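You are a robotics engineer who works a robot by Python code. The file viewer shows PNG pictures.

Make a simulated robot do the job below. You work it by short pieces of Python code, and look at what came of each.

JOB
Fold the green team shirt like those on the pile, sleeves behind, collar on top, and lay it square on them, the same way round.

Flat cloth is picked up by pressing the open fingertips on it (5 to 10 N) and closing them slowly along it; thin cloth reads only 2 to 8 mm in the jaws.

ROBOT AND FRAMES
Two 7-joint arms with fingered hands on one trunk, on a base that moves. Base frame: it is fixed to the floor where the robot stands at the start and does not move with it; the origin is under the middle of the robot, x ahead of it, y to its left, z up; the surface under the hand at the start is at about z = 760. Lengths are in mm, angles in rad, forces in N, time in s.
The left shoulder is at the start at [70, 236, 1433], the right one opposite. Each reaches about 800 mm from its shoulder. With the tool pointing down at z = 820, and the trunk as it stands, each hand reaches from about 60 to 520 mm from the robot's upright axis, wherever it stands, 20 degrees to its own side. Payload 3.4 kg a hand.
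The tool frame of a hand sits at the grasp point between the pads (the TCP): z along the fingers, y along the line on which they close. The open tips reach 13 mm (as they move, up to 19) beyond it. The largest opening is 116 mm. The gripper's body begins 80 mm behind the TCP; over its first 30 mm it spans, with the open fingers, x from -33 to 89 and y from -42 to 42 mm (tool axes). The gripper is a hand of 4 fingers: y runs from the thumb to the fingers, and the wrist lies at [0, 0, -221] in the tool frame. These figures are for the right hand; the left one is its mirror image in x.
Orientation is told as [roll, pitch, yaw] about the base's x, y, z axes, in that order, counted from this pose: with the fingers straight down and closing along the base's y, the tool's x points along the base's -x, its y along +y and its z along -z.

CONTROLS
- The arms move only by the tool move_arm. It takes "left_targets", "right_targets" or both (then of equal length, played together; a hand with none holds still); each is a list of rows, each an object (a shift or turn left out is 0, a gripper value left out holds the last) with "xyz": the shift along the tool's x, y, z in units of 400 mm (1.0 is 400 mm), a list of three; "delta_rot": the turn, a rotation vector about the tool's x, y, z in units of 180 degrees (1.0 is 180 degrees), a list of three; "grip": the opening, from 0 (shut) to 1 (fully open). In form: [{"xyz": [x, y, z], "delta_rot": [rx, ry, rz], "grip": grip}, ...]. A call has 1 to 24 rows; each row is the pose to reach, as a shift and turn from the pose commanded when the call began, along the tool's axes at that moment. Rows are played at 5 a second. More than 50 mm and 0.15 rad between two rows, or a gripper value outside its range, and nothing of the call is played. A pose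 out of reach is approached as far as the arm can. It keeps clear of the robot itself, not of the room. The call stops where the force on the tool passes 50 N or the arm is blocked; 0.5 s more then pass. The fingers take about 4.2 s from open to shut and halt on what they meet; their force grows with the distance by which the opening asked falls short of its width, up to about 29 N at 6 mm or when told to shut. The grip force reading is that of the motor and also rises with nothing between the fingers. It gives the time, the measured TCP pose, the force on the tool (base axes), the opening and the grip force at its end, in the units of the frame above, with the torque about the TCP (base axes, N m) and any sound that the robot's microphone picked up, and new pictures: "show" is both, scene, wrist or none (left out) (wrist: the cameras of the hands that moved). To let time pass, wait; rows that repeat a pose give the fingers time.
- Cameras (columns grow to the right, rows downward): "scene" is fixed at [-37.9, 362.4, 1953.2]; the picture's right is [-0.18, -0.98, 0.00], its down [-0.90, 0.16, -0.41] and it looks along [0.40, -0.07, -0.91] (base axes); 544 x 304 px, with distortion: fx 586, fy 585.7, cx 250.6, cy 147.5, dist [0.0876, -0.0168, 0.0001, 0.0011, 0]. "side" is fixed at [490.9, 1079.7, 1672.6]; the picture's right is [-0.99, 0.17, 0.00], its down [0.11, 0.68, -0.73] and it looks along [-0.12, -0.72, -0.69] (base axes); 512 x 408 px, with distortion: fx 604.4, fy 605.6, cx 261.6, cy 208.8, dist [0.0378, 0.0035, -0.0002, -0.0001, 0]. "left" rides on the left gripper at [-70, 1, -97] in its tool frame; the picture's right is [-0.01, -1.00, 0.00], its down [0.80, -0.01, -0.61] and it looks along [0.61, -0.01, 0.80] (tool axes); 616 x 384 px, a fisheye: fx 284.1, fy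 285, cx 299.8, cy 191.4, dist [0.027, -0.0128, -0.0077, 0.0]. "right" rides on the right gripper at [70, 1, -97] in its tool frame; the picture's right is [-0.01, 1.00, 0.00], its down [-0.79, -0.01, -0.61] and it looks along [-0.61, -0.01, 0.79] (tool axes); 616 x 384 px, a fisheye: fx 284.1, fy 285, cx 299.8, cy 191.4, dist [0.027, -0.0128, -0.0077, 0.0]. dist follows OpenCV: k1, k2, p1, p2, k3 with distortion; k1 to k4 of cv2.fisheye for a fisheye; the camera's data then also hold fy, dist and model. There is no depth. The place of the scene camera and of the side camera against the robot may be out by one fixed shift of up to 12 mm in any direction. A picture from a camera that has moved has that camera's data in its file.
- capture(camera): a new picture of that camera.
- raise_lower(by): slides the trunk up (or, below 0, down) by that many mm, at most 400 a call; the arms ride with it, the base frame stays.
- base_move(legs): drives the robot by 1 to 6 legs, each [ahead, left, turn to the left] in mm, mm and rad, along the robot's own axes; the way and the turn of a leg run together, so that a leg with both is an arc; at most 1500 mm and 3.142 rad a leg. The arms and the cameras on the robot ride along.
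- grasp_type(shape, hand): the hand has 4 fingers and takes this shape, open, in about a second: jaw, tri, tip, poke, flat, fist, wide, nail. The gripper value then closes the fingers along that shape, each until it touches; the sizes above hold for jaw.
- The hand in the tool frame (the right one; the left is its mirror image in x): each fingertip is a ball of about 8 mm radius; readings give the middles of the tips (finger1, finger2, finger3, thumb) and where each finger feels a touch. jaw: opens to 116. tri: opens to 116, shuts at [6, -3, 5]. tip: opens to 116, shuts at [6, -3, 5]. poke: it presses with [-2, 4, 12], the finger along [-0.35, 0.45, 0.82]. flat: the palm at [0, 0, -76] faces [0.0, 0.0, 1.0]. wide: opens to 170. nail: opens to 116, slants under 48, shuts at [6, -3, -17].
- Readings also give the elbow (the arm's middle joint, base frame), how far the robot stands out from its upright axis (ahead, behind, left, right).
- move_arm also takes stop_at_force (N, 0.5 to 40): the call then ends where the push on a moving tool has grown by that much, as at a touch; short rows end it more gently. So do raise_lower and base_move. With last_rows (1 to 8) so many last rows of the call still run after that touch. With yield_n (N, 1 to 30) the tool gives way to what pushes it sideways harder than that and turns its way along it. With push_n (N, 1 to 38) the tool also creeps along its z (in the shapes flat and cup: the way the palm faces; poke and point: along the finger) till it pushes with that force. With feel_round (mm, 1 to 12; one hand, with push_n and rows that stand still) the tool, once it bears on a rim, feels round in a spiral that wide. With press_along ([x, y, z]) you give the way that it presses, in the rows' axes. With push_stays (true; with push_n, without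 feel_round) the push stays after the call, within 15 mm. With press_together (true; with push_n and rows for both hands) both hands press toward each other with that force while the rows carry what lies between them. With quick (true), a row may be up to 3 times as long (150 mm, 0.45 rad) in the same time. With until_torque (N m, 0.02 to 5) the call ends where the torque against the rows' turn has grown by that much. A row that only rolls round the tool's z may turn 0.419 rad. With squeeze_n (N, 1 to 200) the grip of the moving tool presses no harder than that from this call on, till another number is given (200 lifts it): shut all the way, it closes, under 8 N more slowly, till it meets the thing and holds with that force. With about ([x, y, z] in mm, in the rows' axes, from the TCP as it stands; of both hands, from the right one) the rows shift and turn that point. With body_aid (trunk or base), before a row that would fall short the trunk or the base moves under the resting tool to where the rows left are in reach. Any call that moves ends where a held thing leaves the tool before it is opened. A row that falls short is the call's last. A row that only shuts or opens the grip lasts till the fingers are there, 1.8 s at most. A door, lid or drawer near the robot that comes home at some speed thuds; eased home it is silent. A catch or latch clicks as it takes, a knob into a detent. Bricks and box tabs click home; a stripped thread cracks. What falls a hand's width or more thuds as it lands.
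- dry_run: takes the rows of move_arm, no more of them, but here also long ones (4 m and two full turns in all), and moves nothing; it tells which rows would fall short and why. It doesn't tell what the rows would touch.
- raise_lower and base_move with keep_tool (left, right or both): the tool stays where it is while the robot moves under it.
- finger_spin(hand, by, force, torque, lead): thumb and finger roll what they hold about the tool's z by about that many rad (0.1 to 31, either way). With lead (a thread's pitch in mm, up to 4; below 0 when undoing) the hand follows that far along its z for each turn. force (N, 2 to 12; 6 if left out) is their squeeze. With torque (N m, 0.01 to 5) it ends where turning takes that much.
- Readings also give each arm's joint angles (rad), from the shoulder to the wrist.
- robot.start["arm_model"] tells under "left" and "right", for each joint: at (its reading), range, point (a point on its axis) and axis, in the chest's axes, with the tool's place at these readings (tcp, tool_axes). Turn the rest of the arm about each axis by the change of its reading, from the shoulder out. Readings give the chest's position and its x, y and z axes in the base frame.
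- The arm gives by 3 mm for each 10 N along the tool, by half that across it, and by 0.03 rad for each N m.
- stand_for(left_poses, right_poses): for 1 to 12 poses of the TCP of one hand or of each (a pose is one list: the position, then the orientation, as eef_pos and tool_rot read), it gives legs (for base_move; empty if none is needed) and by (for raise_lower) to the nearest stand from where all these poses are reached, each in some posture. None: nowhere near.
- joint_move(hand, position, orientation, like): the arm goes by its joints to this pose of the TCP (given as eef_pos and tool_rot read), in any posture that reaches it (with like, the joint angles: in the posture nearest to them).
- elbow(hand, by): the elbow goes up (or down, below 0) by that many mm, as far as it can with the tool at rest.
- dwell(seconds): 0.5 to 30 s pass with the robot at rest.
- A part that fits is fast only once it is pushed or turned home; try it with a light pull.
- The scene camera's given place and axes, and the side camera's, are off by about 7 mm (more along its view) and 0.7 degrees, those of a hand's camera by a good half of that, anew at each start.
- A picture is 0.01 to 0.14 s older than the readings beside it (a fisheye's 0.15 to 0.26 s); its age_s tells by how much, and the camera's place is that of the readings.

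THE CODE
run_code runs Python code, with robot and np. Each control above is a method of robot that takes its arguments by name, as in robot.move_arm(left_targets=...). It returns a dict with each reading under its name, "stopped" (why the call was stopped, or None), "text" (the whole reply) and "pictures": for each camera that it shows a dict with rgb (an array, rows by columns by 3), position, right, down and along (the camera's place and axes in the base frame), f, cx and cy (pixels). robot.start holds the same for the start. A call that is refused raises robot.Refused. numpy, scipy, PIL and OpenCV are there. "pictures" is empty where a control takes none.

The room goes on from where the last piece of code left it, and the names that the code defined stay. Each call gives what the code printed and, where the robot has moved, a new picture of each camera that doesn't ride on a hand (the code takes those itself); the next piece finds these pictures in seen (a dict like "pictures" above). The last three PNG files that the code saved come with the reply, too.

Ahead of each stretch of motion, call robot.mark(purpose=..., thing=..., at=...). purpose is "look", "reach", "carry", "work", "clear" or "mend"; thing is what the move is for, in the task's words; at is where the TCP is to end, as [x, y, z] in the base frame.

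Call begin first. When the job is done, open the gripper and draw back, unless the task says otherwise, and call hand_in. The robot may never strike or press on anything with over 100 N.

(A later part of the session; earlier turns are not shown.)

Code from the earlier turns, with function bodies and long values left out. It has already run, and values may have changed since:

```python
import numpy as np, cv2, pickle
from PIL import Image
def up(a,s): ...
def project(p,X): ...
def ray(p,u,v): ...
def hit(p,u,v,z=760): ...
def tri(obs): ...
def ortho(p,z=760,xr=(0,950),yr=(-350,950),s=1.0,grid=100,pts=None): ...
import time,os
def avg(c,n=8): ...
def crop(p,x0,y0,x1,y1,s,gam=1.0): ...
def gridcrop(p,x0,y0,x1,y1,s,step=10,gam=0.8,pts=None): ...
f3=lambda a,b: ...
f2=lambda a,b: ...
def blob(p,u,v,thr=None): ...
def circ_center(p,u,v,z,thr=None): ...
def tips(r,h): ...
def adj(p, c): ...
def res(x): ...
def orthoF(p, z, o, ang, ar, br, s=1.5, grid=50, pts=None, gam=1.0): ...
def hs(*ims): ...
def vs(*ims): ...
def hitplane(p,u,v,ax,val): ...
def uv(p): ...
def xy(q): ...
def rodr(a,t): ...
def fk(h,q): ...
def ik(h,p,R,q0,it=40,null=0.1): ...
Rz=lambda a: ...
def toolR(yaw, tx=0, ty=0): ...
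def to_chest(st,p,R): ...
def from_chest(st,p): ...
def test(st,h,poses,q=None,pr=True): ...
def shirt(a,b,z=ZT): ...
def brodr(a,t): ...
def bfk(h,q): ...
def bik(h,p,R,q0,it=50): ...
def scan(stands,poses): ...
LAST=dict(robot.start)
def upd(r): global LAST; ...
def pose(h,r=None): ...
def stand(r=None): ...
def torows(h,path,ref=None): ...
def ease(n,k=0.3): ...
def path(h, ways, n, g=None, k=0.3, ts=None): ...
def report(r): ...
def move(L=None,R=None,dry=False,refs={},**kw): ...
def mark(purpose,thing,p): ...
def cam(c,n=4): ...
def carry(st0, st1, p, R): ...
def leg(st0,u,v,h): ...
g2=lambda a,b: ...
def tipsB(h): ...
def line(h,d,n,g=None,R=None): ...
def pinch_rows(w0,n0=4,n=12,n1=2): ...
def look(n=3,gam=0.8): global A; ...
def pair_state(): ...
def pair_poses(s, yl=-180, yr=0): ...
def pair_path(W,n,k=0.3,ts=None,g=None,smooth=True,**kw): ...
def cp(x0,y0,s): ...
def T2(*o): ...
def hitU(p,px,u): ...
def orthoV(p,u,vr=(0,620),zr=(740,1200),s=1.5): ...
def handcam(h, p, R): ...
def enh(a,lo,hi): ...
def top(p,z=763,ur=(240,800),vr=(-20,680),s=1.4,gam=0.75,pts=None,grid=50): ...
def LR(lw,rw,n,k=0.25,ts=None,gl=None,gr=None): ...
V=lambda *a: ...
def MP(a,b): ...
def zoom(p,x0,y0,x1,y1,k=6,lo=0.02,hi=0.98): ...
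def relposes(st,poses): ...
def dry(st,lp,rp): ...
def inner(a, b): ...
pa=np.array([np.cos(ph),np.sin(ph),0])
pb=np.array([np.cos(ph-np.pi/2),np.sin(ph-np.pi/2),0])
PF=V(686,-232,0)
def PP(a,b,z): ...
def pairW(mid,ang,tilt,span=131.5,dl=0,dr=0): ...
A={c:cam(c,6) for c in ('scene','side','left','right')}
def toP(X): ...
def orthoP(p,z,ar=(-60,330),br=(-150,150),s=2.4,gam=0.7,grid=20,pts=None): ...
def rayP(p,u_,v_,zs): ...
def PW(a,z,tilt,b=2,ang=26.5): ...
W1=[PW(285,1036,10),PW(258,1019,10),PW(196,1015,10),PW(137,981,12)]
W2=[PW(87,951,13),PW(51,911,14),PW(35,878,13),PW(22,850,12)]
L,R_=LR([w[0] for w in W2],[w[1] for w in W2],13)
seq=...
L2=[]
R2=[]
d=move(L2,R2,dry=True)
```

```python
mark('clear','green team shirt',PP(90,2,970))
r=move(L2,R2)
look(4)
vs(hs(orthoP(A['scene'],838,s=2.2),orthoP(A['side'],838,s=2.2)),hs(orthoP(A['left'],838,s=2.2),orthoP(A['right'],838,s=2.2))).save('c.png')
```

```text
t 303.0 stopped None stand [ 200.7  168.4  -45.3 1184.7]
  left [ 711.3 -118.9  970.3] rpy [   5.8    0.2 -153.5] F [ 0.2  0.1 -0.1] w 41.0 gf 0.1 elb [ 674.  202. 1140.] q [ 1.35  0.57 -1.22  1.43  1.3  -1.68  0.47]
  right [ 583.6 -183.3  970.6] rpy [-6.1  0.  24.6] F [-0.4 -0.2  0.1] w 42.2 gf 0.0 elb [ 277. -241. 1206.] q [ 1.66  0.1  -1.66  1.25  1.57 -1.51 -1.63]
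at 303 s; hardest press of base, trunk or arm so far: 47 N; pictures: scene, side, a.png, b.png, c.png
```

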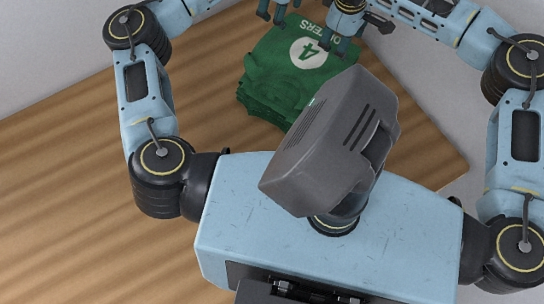

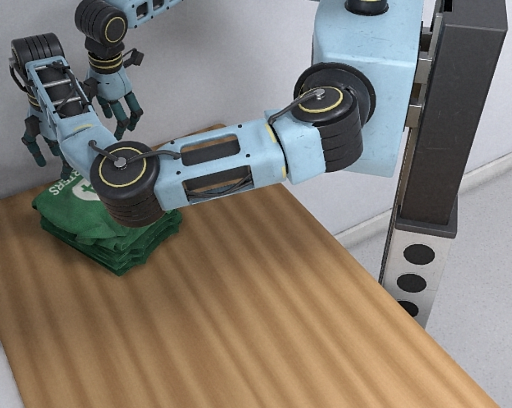

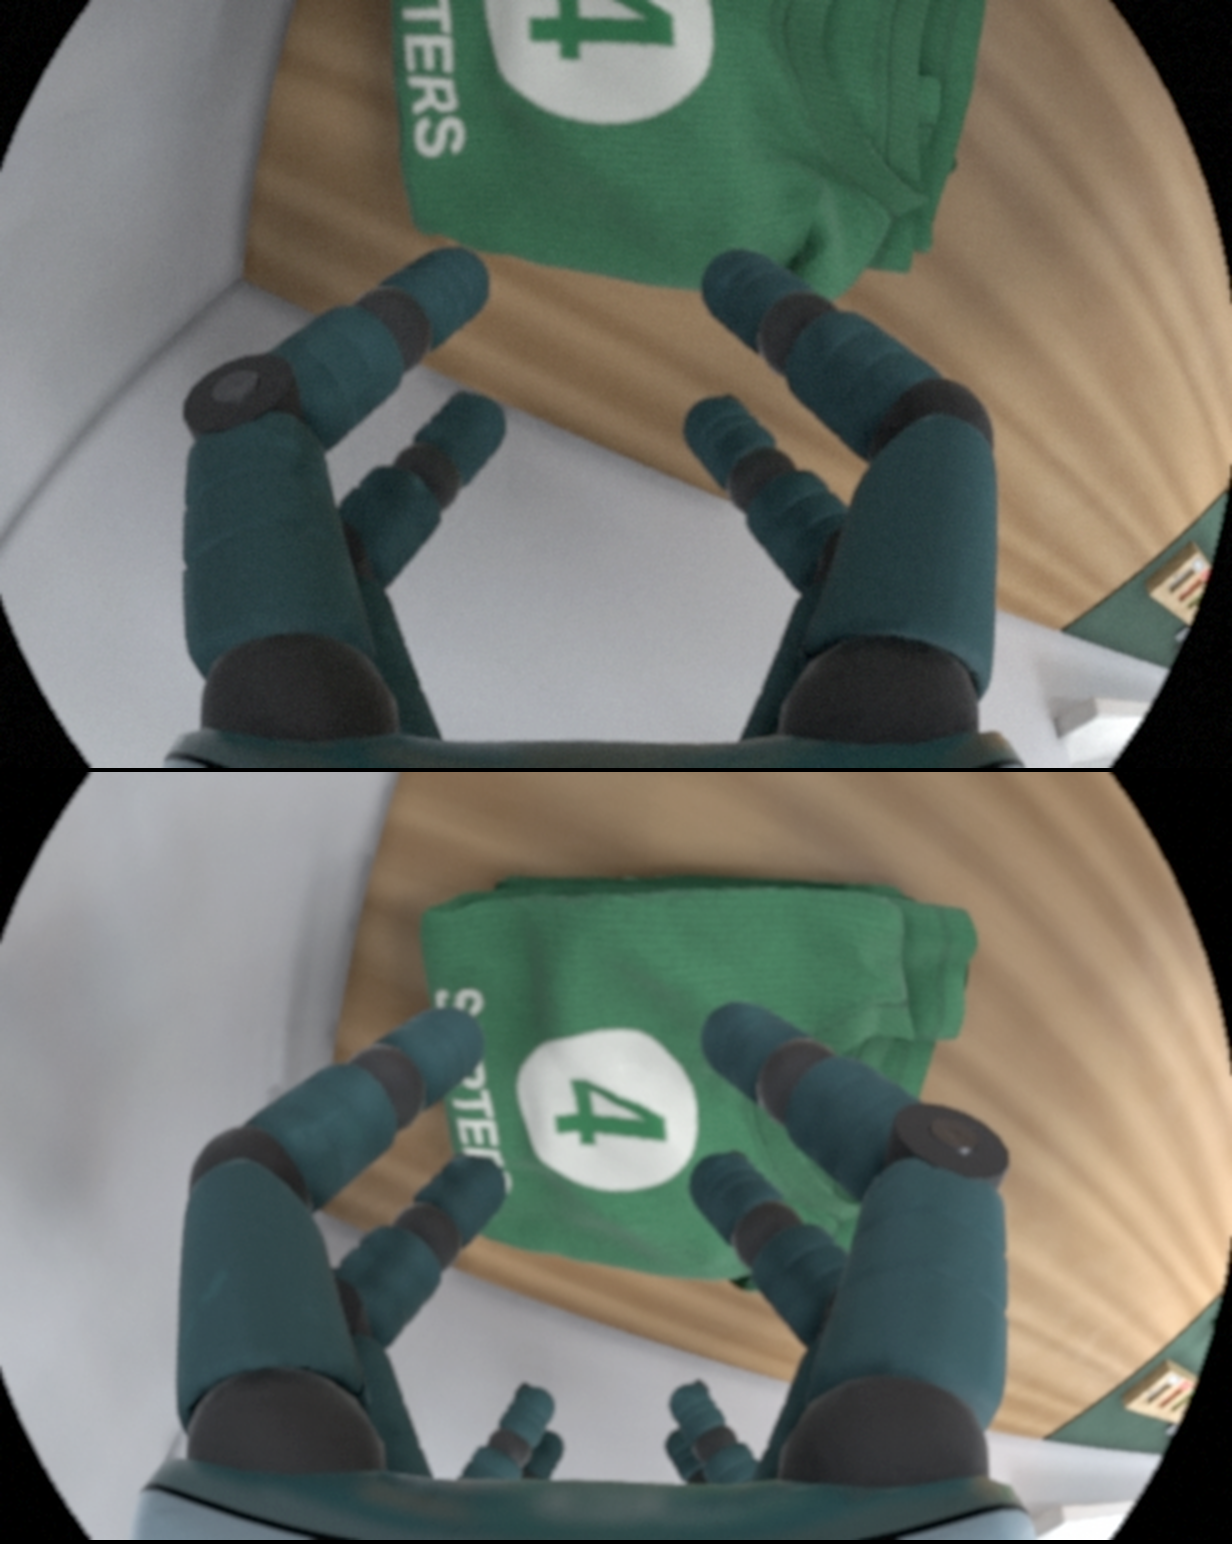

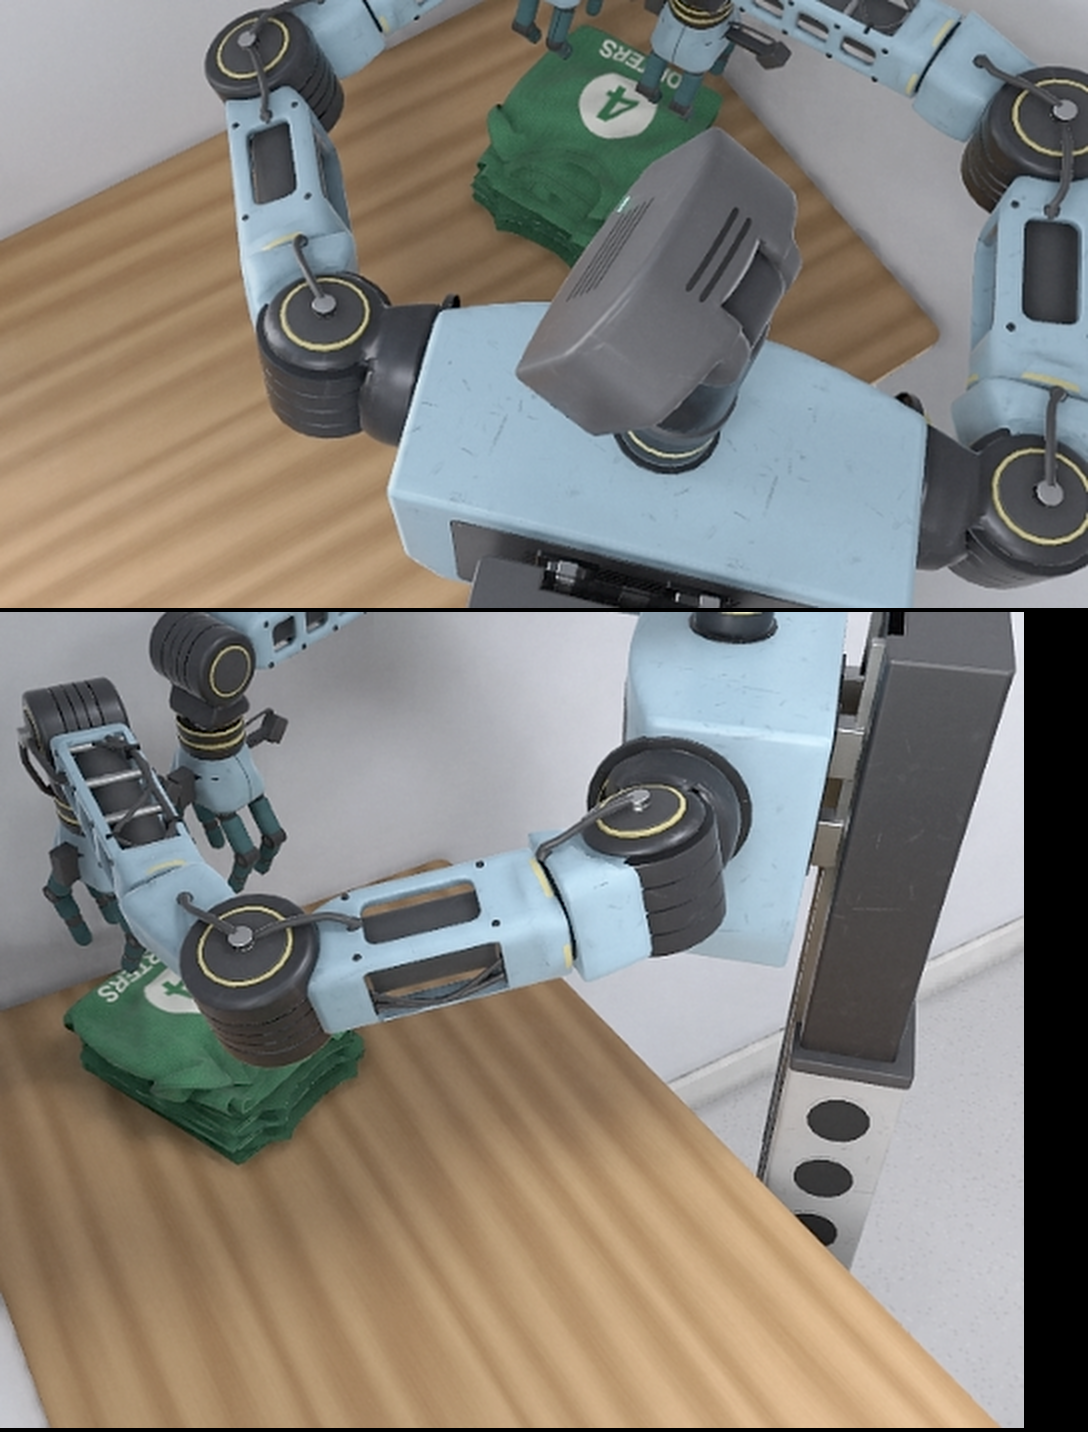

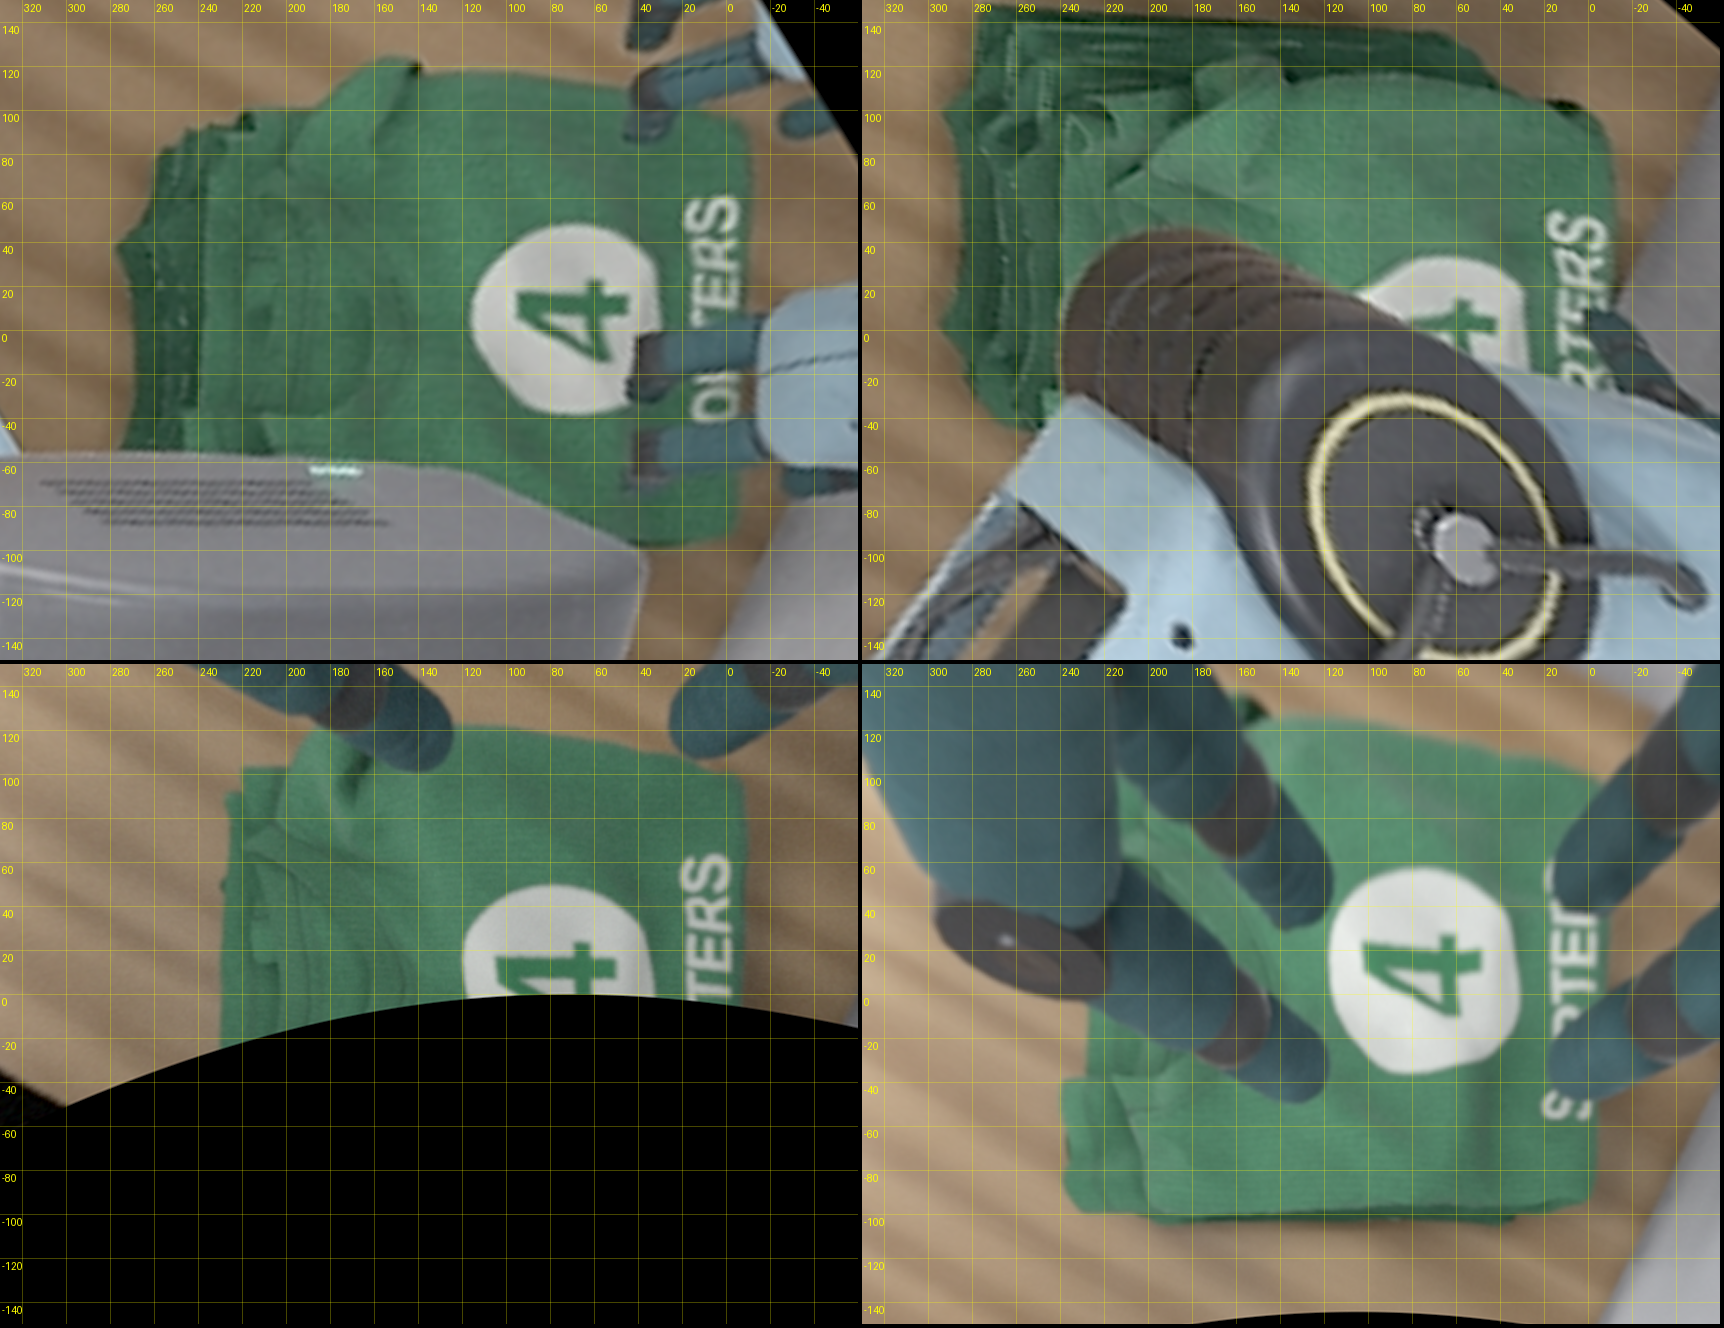

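```python
A={c:cam(c,10) for c in ('scene','side','left','right')}
hs(zoom(A['side'],25,170,190,285,6),zoom(A['scene'],228,5,365,140,5)).save('a.png')
hs(zoom(A['left'],300,0,510,170,5)).save('b.png')
```

```text
at 303 s; hardest press of base, trunk or arm so far: 47 N; pictures: a.png, b.png
```

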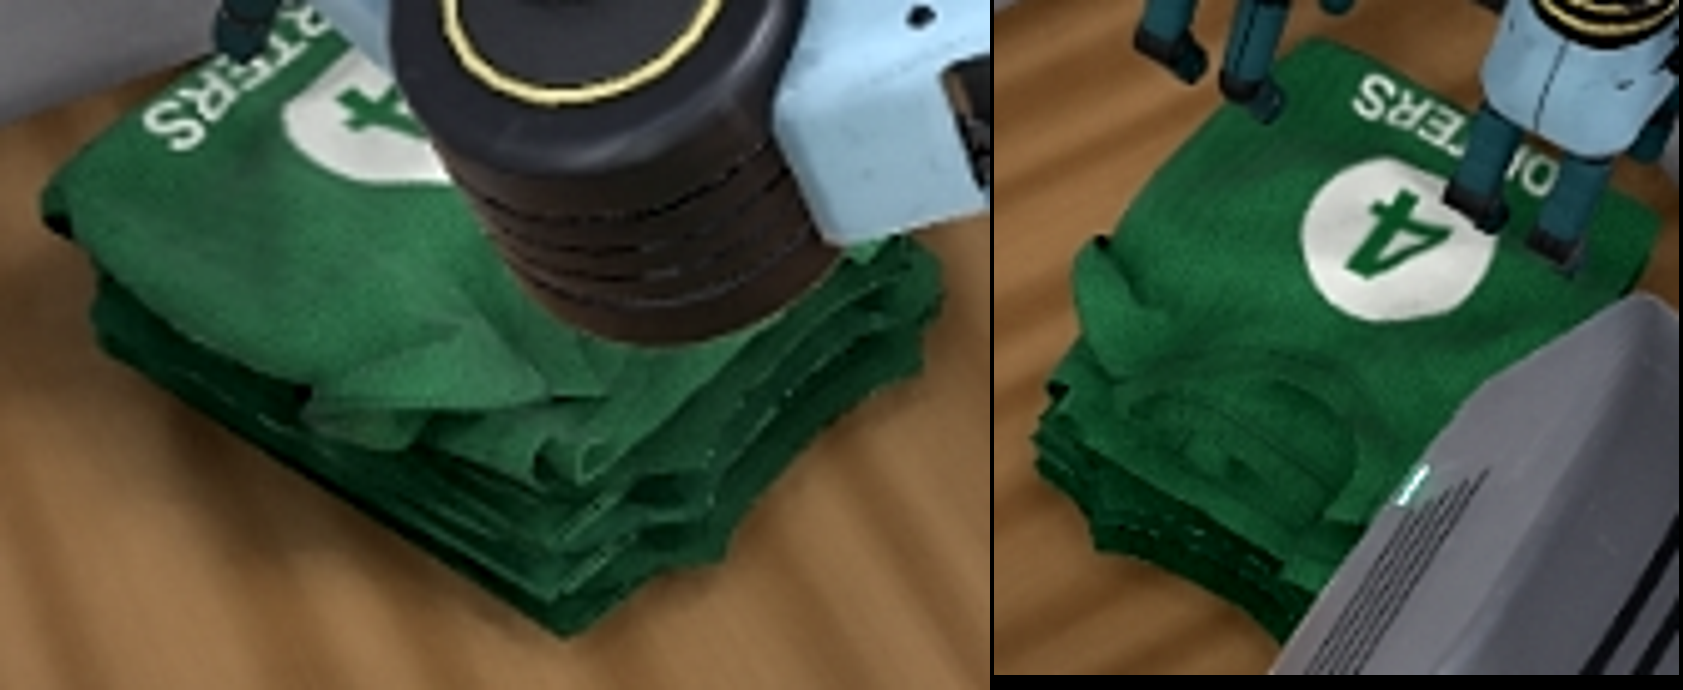

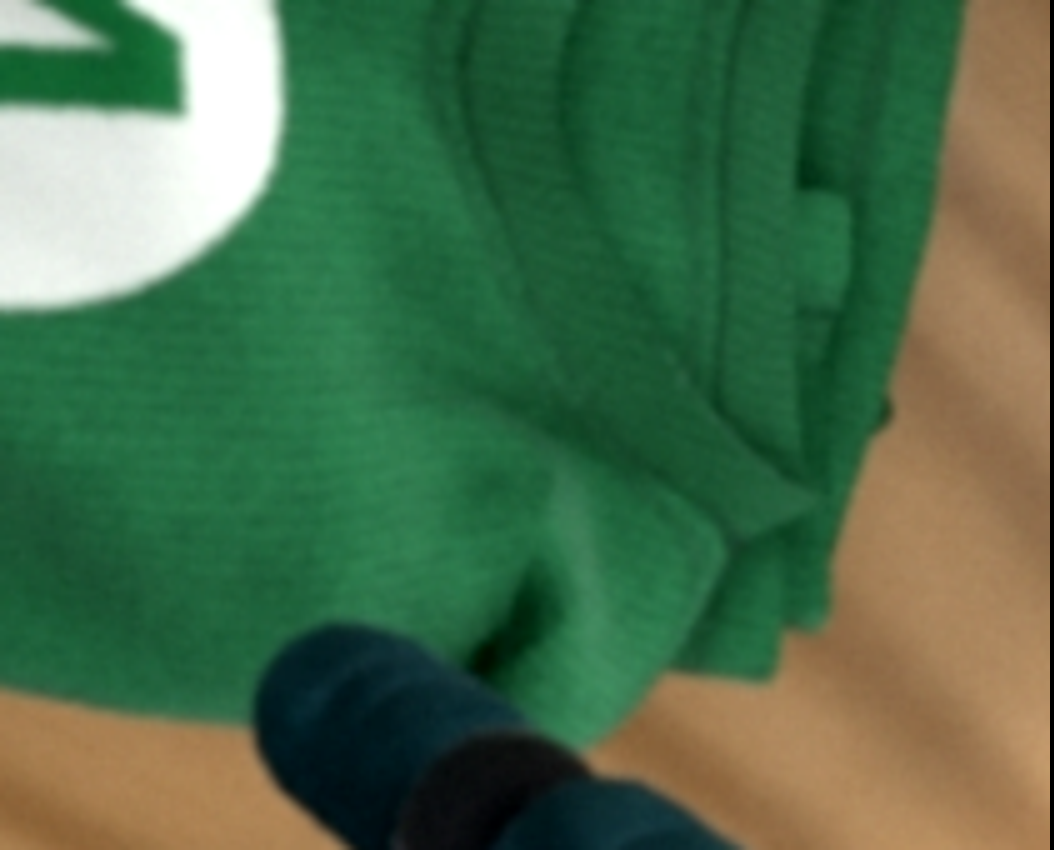

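```python
def TP(*o):
    x,e=T2(*o); d=x-PF; return (round(float(d@pa)),round(float(d@pb)),round(float(x[2]))),e
print('cavity outer',TP((A['scene'],249.2,53),(A['side'],75.8,235.3)))
print('apex',TP((A['side'],101.7,223.7),(A['left'],411,93)),TP((A['scene'],262.2,69),(A['left'],411,93)))
print('corner at band',TP((A['side'],116.3,235.8),(A['left'],445,106)))
print('collar tip',TP((A['side'],125.8,236.2),(A['left'],463.6,99.6)))
print('hem corner',TP((A['side'],25+535/6,170+482/6),(A['left'],300+772/5,682/5)))
print('last S',TP((A['side'],25+170/6,170+135/6),(A['scene'],228+(1372-994)/5,5+92/5),(A['left'],220,70)))
for z_ in (845,855):
    hs(*[orthoP(A[c],z_,ar=(100,260),br=(30,150),s=3.6,grid=10,gam=0.6) for c in ('scene','side','left')]).save('z%d.png'%z_)
vs(Image.open('z845.png'),Image.open('z855.png')).save('a.png')
os.remove('z845.png'); os.remove('z855.png')
```

```text
cavity outer ((142, 118, 842), array([1.4, 1.4]))
apex ((166, 68, 847), array([3.2, 3.2])) ((168, 67, 848), array([1.1, 1.1]))
corner at band ((204, 76, 839), array([0.1, 0.1]))
collar tip ((219, 67, 839), array([0.1, 0.1]))
hem corner ((223, 104, 835), array([0.6, 0.6]))
last S ((12, 53, 843), array([2.3, 3.1, 2.6]))
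at 303 s; hardest press of base, trunk or arm so far: 47 N; pictures: a.png
```

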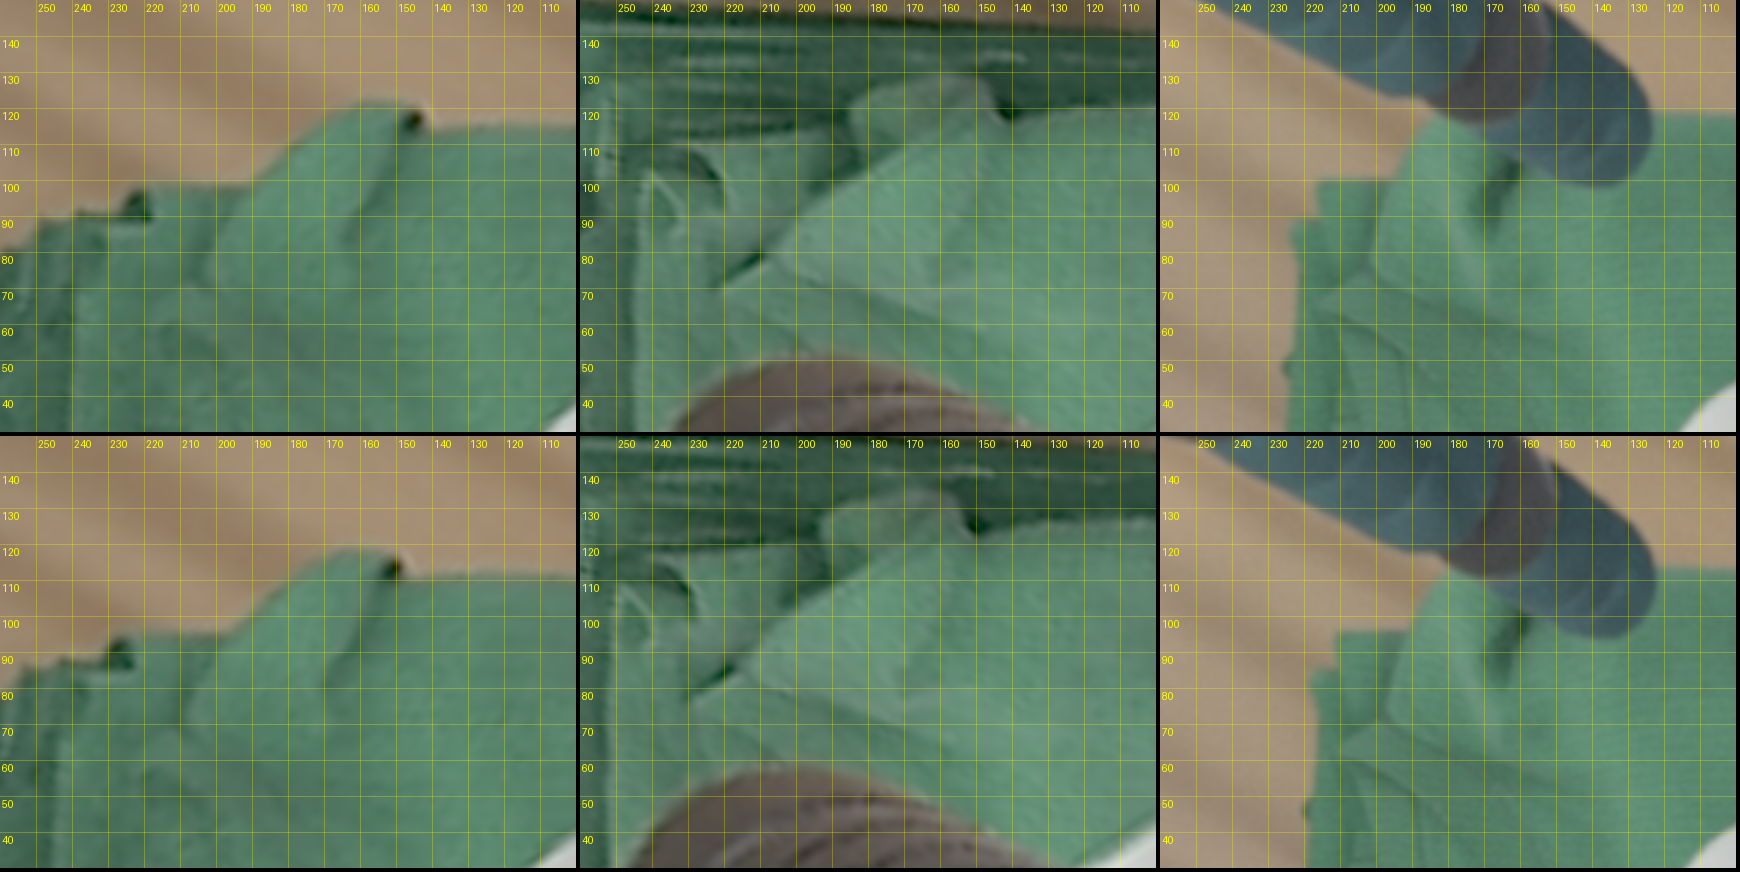

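```python
Rv=toolR(-153.5,0)
ways=[(PP(112,135,925),toolR(-153.5,-3)),(PP(122,160,870),Rv),(PP(125,156,846),Rv)]
La=path('left',ways,9,g=50)
g_=La[-1][2]
Lb=[(PP(a_,b_,845),Rv,g_) for a_,b_ in ((126,151),(128,146),(131,141),(134,136),(138,132),(142,130),(144,130))]
Lc=[(PP(a_,b_,z_),Rv,g_) for a_,b_,z_ in ((145,135,847),(146,143,856),(148,146,876),(150,142,904),(152,134,930),(153,128,946),(153,126,950))]
Lall=La+Lb+Lc; print(len(Lall))
d=move(Lall,None,dry=True)
if 'every row is in reach' in d['text']:
    mark('work','green team shirt',PP(144,130,845))
    r=move(Lall,None)
    look(4)
    vs(hs(orthoP(A['scene'],840,s=2.2),orthoP(A['side'],840,s=2.2)),hs(orthoP(A['left'],840,s=2.2),orthoP(A['right'],840,s=2.2))).save('c.png')
```

```text
23
every row is in reach
left fingertips at the last pose, as now bent (base frame): [[700.0, 205.0, 944.0], [725.0, 233.0, 944.0], [682.0, 271.0, 944.0], [657.0, 243.0, 944.0]]
t 308.1 stopped None stand [ 200.7  168.4  -45.3 1184.4]
  left [730.3 -38.9 949.4] rpy [   0.     0.  -153.4] F [-0.   0.4  0.7] w 49.4 gf 0.1 elb [ 685.  262. 1136.] q [ 1.29  0.79 -1.23  1.58  1.37 -1.71  0.42]
  right [ 583.8 -182.9  970.4] rpy [-6.   0.  24.7] F [ 0.  -0.2  0.1] w 42.2 gf 0.0 elb [ 277. -240. 1205.] q [ 1.66  0.09 -1.66  1.25  1.57 -1.51 -1.63]
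at 308 s; hardest press of base, trunk or arm so far: 47 N; pictures: scene, side, a.png, b.png, c.png
```

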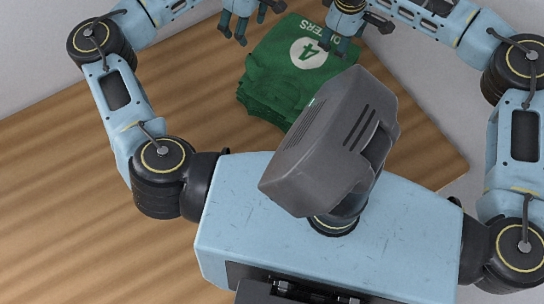

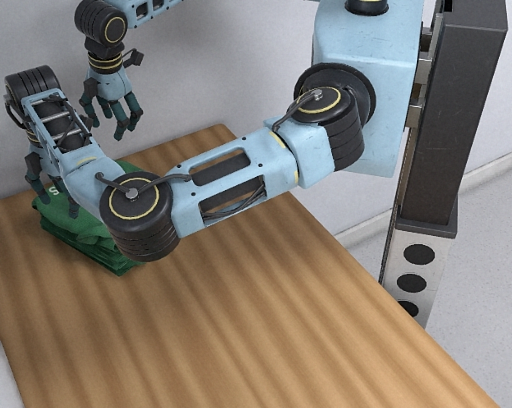

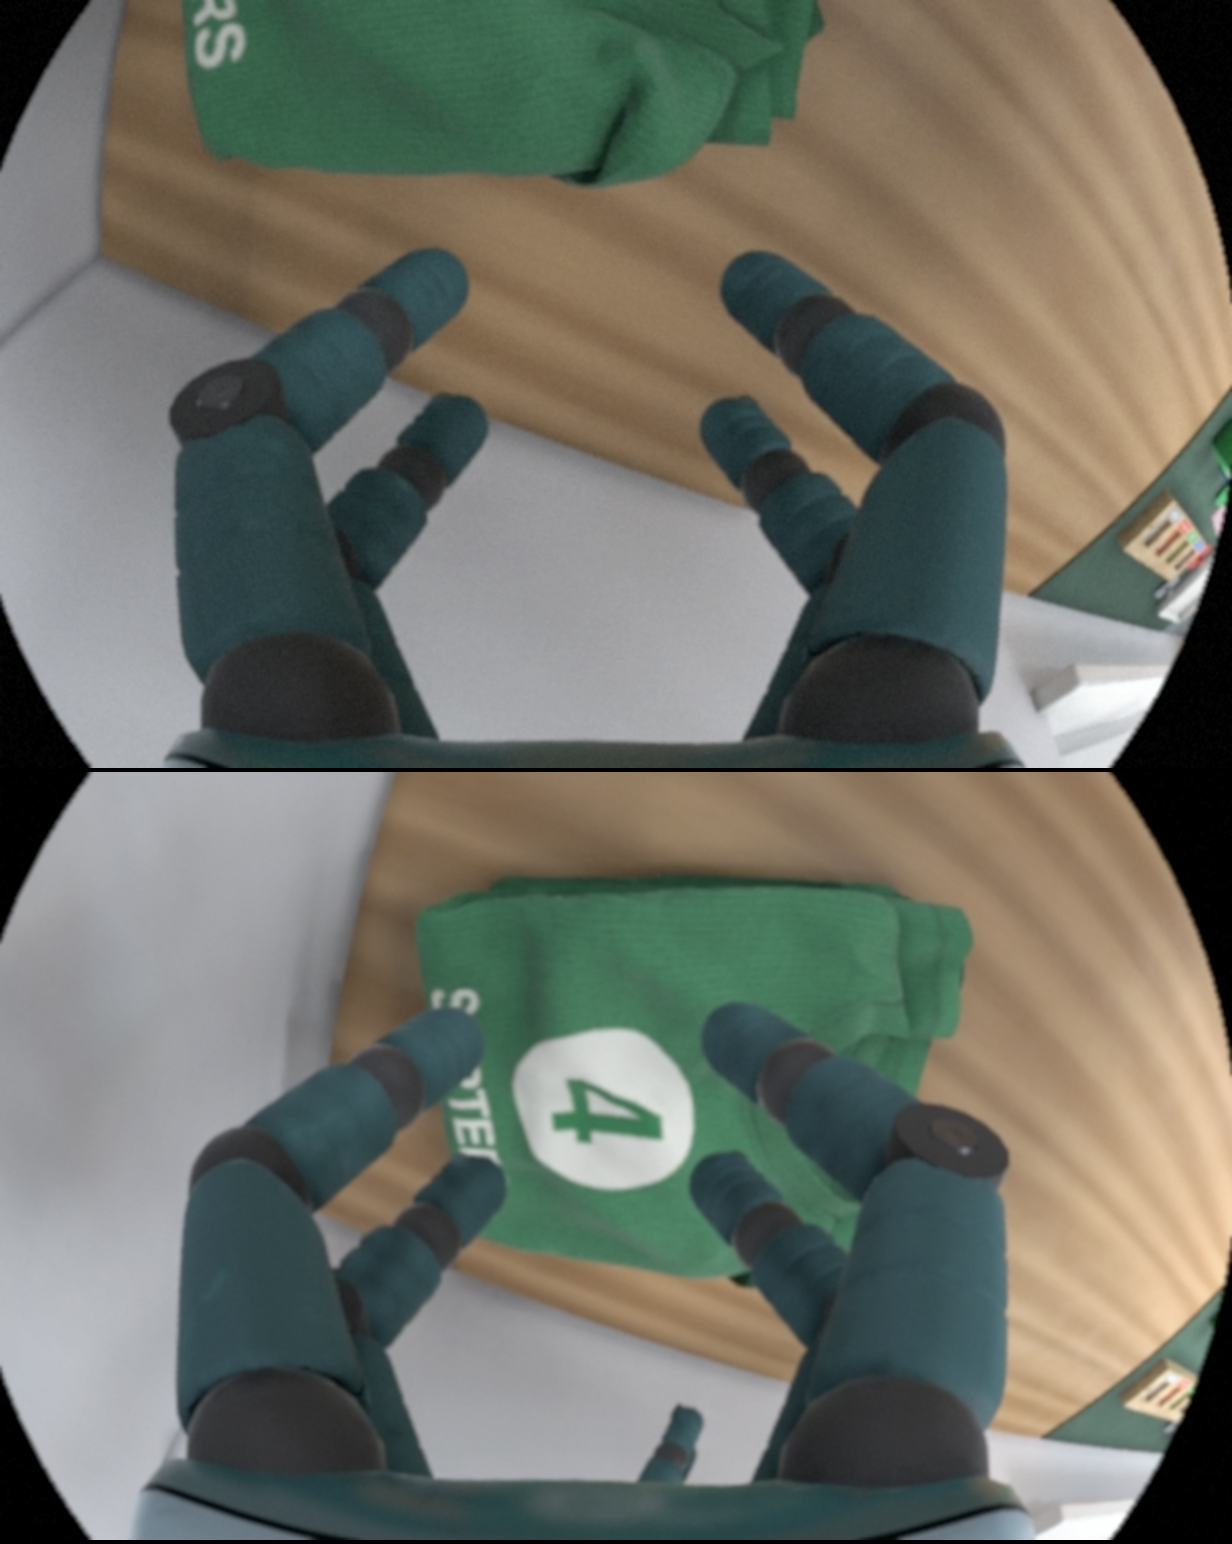

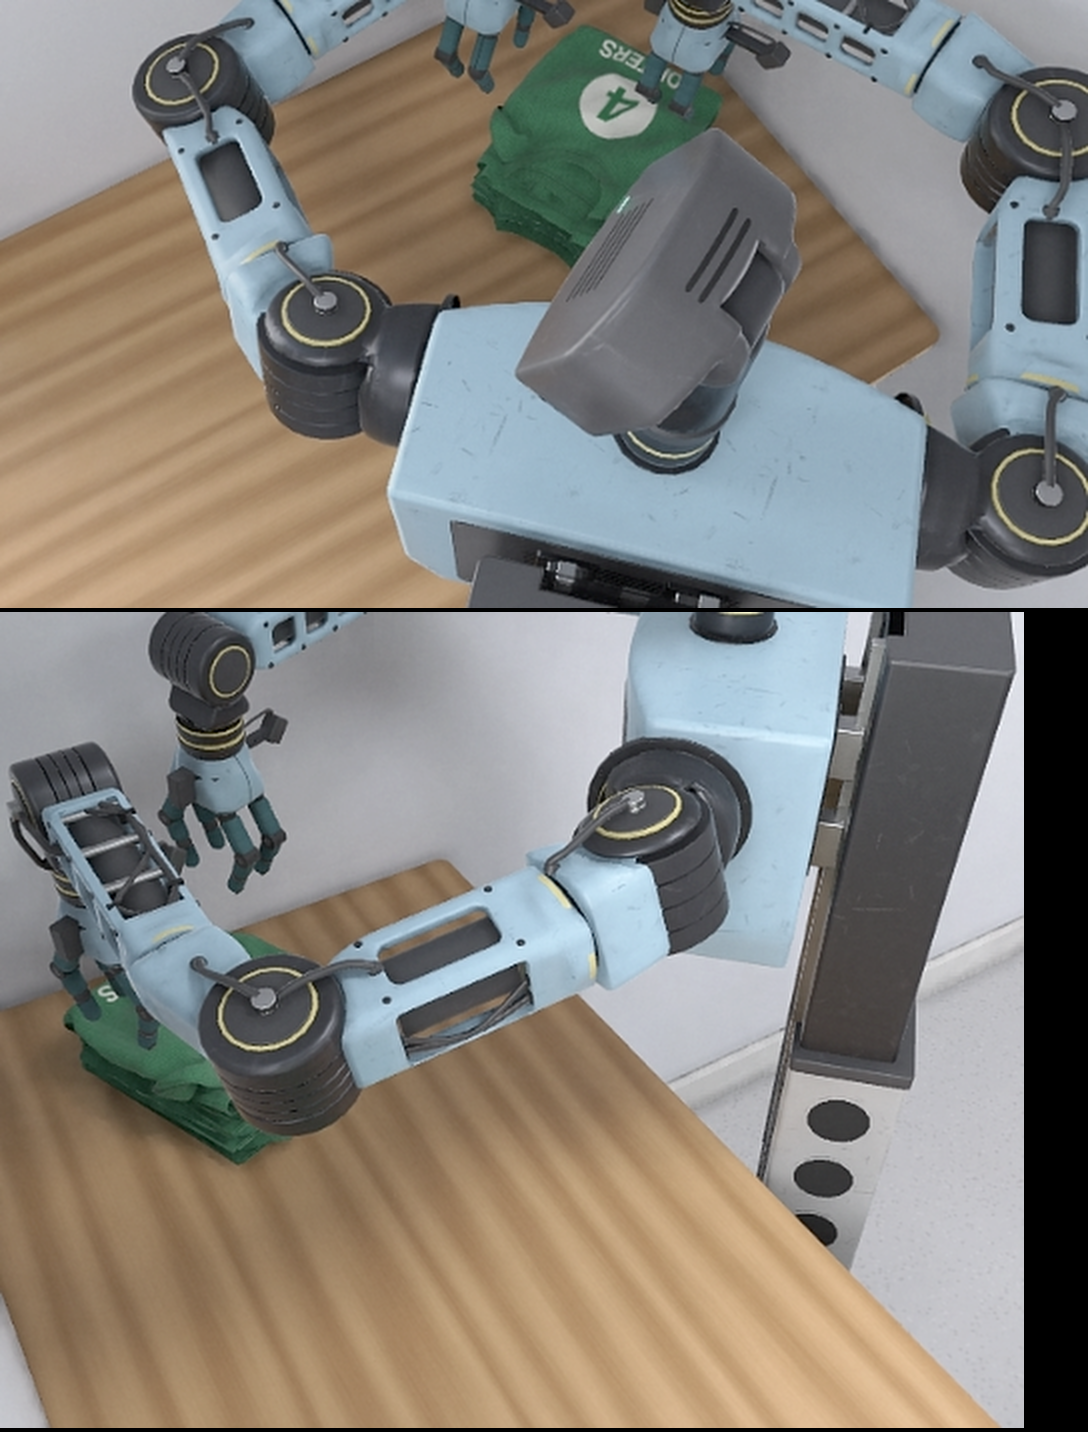

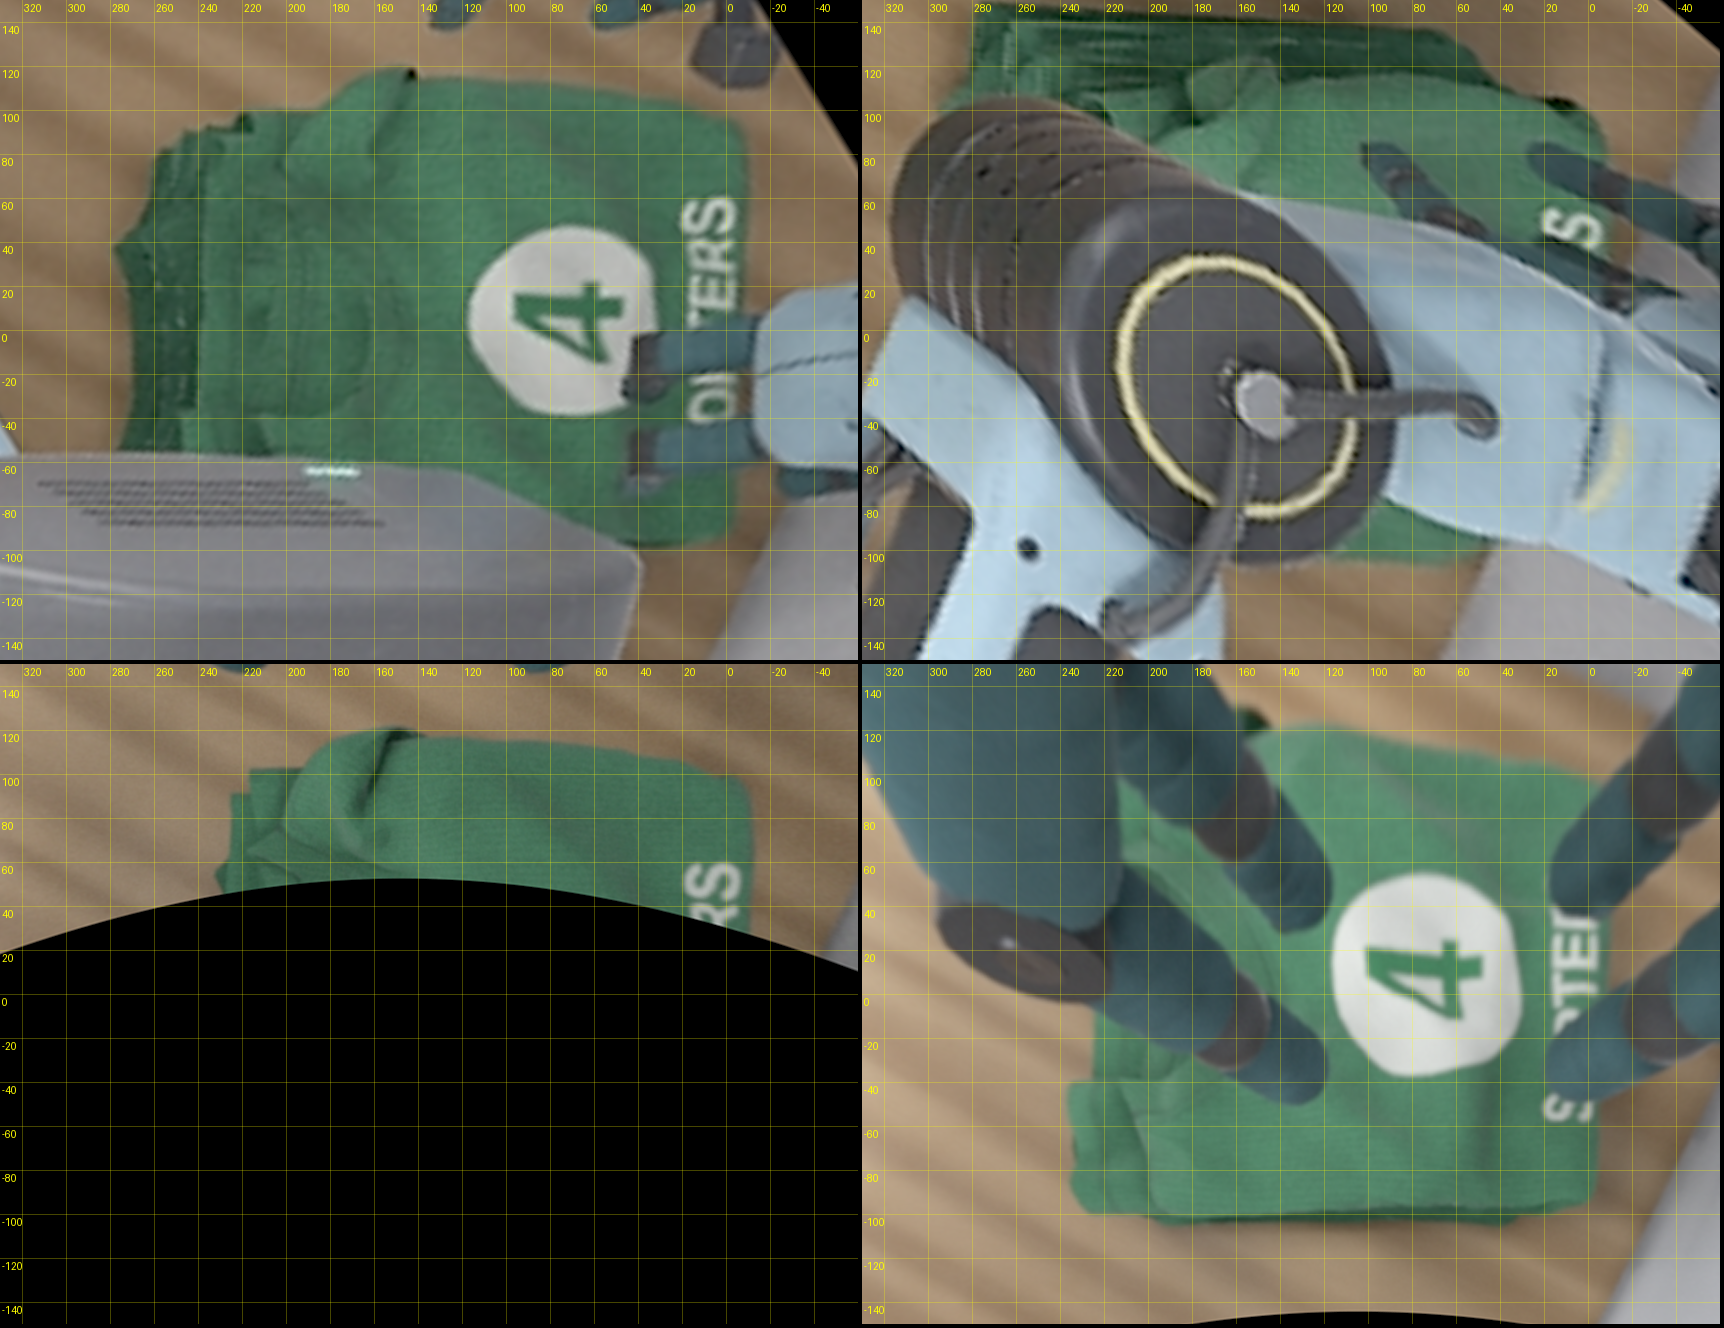

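```python
print(stand())
print(LAST.keys() if hasattr(LAST,'keys') else LAST)
import inspect
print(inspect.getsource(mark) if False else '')
for k in LAST:
    if k not in ('text','pictures'):
        print(k, LAST[k])
```

```text
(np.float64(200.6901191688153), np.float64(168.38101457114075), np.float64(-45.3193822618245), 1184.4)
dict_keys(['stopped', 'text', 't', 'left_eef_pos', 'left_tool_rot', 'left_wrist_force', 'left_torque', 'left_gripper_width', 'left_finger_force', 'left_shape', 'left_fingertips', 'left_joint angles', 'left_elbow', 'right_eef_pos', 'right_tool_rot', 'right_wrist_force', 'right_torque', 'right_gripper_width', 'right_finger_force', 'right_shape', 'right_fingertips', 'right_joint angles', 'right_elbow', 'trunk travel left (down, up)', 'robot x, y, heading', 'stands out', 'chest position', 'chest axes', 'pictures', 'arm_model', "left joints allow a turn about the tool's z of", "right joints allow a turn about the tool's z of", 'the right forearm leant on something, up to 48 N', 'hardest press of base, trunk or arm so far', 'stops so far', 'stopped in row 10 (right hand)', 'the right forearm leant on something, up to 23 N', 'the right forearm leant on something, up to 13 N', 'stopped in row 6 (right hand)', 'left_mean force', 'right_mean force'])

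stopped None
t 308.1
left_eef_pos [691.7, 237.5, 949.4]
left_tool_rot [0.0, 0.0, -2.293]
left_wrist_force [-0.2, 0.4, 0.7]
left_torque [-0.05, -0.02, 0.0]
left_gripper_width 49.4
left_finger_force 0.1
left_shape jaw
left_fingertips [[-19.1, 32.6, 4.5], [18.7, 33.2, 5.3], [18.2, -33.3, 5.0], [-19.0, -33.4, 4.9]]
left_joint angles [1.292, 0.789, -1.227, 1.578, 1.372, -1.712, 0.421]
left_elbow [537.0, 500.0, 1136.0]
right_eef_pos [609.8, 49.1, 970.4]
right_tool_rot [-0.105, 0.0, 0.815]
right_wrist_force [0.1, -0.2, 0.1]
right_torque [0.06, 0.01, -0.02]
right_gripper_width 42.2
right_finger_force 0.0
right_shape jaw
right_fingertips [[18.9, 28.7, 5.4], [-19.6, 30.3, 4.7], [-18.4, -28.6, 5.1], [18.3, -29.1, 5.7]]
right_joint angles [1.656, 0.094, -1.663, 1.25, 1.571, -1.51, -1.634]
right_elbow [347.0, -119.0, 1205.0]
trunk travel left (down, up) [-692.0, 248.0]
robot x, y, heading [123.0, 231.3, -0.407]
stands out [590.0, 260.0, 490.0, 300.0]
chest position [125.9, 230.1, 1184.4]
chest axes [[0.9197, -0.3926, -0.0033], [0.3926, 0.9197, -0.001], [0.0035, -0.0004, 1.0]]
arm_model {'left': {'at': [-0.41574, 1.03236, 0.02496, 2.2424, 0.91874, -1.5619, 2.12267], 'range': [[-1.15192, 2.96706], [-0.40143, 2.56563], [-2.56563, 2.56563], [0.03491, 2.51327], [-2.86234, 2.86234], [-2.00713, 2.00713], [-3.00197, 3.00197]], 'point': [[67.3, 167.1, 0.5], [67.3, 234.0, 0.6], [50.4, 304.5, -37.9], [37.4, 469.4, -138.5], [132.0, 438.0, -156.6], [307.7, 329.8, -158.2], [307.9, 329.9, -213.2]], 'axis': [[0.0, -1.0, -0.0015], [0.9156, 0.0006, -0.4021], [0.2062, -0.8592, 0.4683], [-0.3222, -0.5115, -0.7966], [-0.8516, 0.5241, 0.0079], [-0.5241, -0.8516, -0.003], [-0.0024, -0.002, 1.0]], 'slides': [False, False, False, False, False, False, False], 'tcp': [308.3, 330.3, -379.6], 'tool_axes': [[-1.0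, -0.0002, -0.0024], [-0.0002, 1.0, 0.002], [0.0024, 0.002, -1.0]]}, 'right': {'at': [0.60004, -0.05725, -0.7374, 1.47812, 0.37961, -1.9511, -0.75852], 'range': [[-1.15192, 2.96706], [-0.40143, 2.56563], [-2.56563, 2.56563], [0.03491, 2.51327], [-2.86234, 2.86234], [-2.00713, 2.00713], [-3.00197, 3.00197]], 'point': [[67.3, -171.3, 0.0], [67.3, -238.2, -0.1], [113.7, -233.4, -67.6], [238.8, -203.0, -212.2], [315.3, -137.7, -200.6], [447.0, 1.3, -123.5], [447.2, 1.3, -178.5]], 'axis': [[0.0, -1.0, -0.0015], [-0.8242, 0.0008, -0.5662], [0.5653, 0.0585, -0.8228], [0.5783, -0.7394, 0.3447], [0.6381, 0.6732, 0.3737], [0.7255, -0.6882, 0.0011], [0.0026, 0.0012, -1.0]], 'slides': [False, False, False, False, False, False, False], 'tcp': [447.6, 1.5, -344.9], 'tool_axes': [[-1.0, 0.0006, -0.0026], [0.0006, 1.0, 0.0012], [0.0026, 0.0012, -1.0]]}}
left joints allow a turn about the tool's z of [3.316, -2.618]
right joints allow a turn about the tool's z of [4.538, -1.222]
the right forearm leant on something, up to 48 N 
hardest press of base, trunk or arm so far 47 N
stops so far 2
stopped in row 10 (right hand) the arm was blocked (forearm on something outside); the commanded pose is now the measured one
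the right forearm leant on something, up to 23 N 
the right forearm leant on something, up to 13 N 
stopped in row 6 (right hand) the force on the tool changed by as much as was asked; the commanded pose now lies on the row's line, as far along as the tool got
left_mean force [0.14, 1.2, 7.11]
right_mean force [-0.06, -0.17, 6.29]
at 308 s; hardest press of base, trunk or arm so far: 47 N; pictures: none, as the robot has not moved
```

```python
look(3)
im=hs(orthoP(A['scene'],840),orthoP(A['side'],840))
from PIL import Image
(im if hasattr(im,'save') else Image.fromarray(im)).save('c.png')
import inspect
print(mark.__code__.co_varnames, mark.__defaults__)
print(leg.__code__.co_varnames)
```

```text
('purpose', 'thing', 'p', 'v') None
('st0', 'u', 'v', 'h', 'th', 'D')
at 308 s; hardest press of base, trunk or arm so far: 47 N; pictures: a.png, b.png, c.png
```

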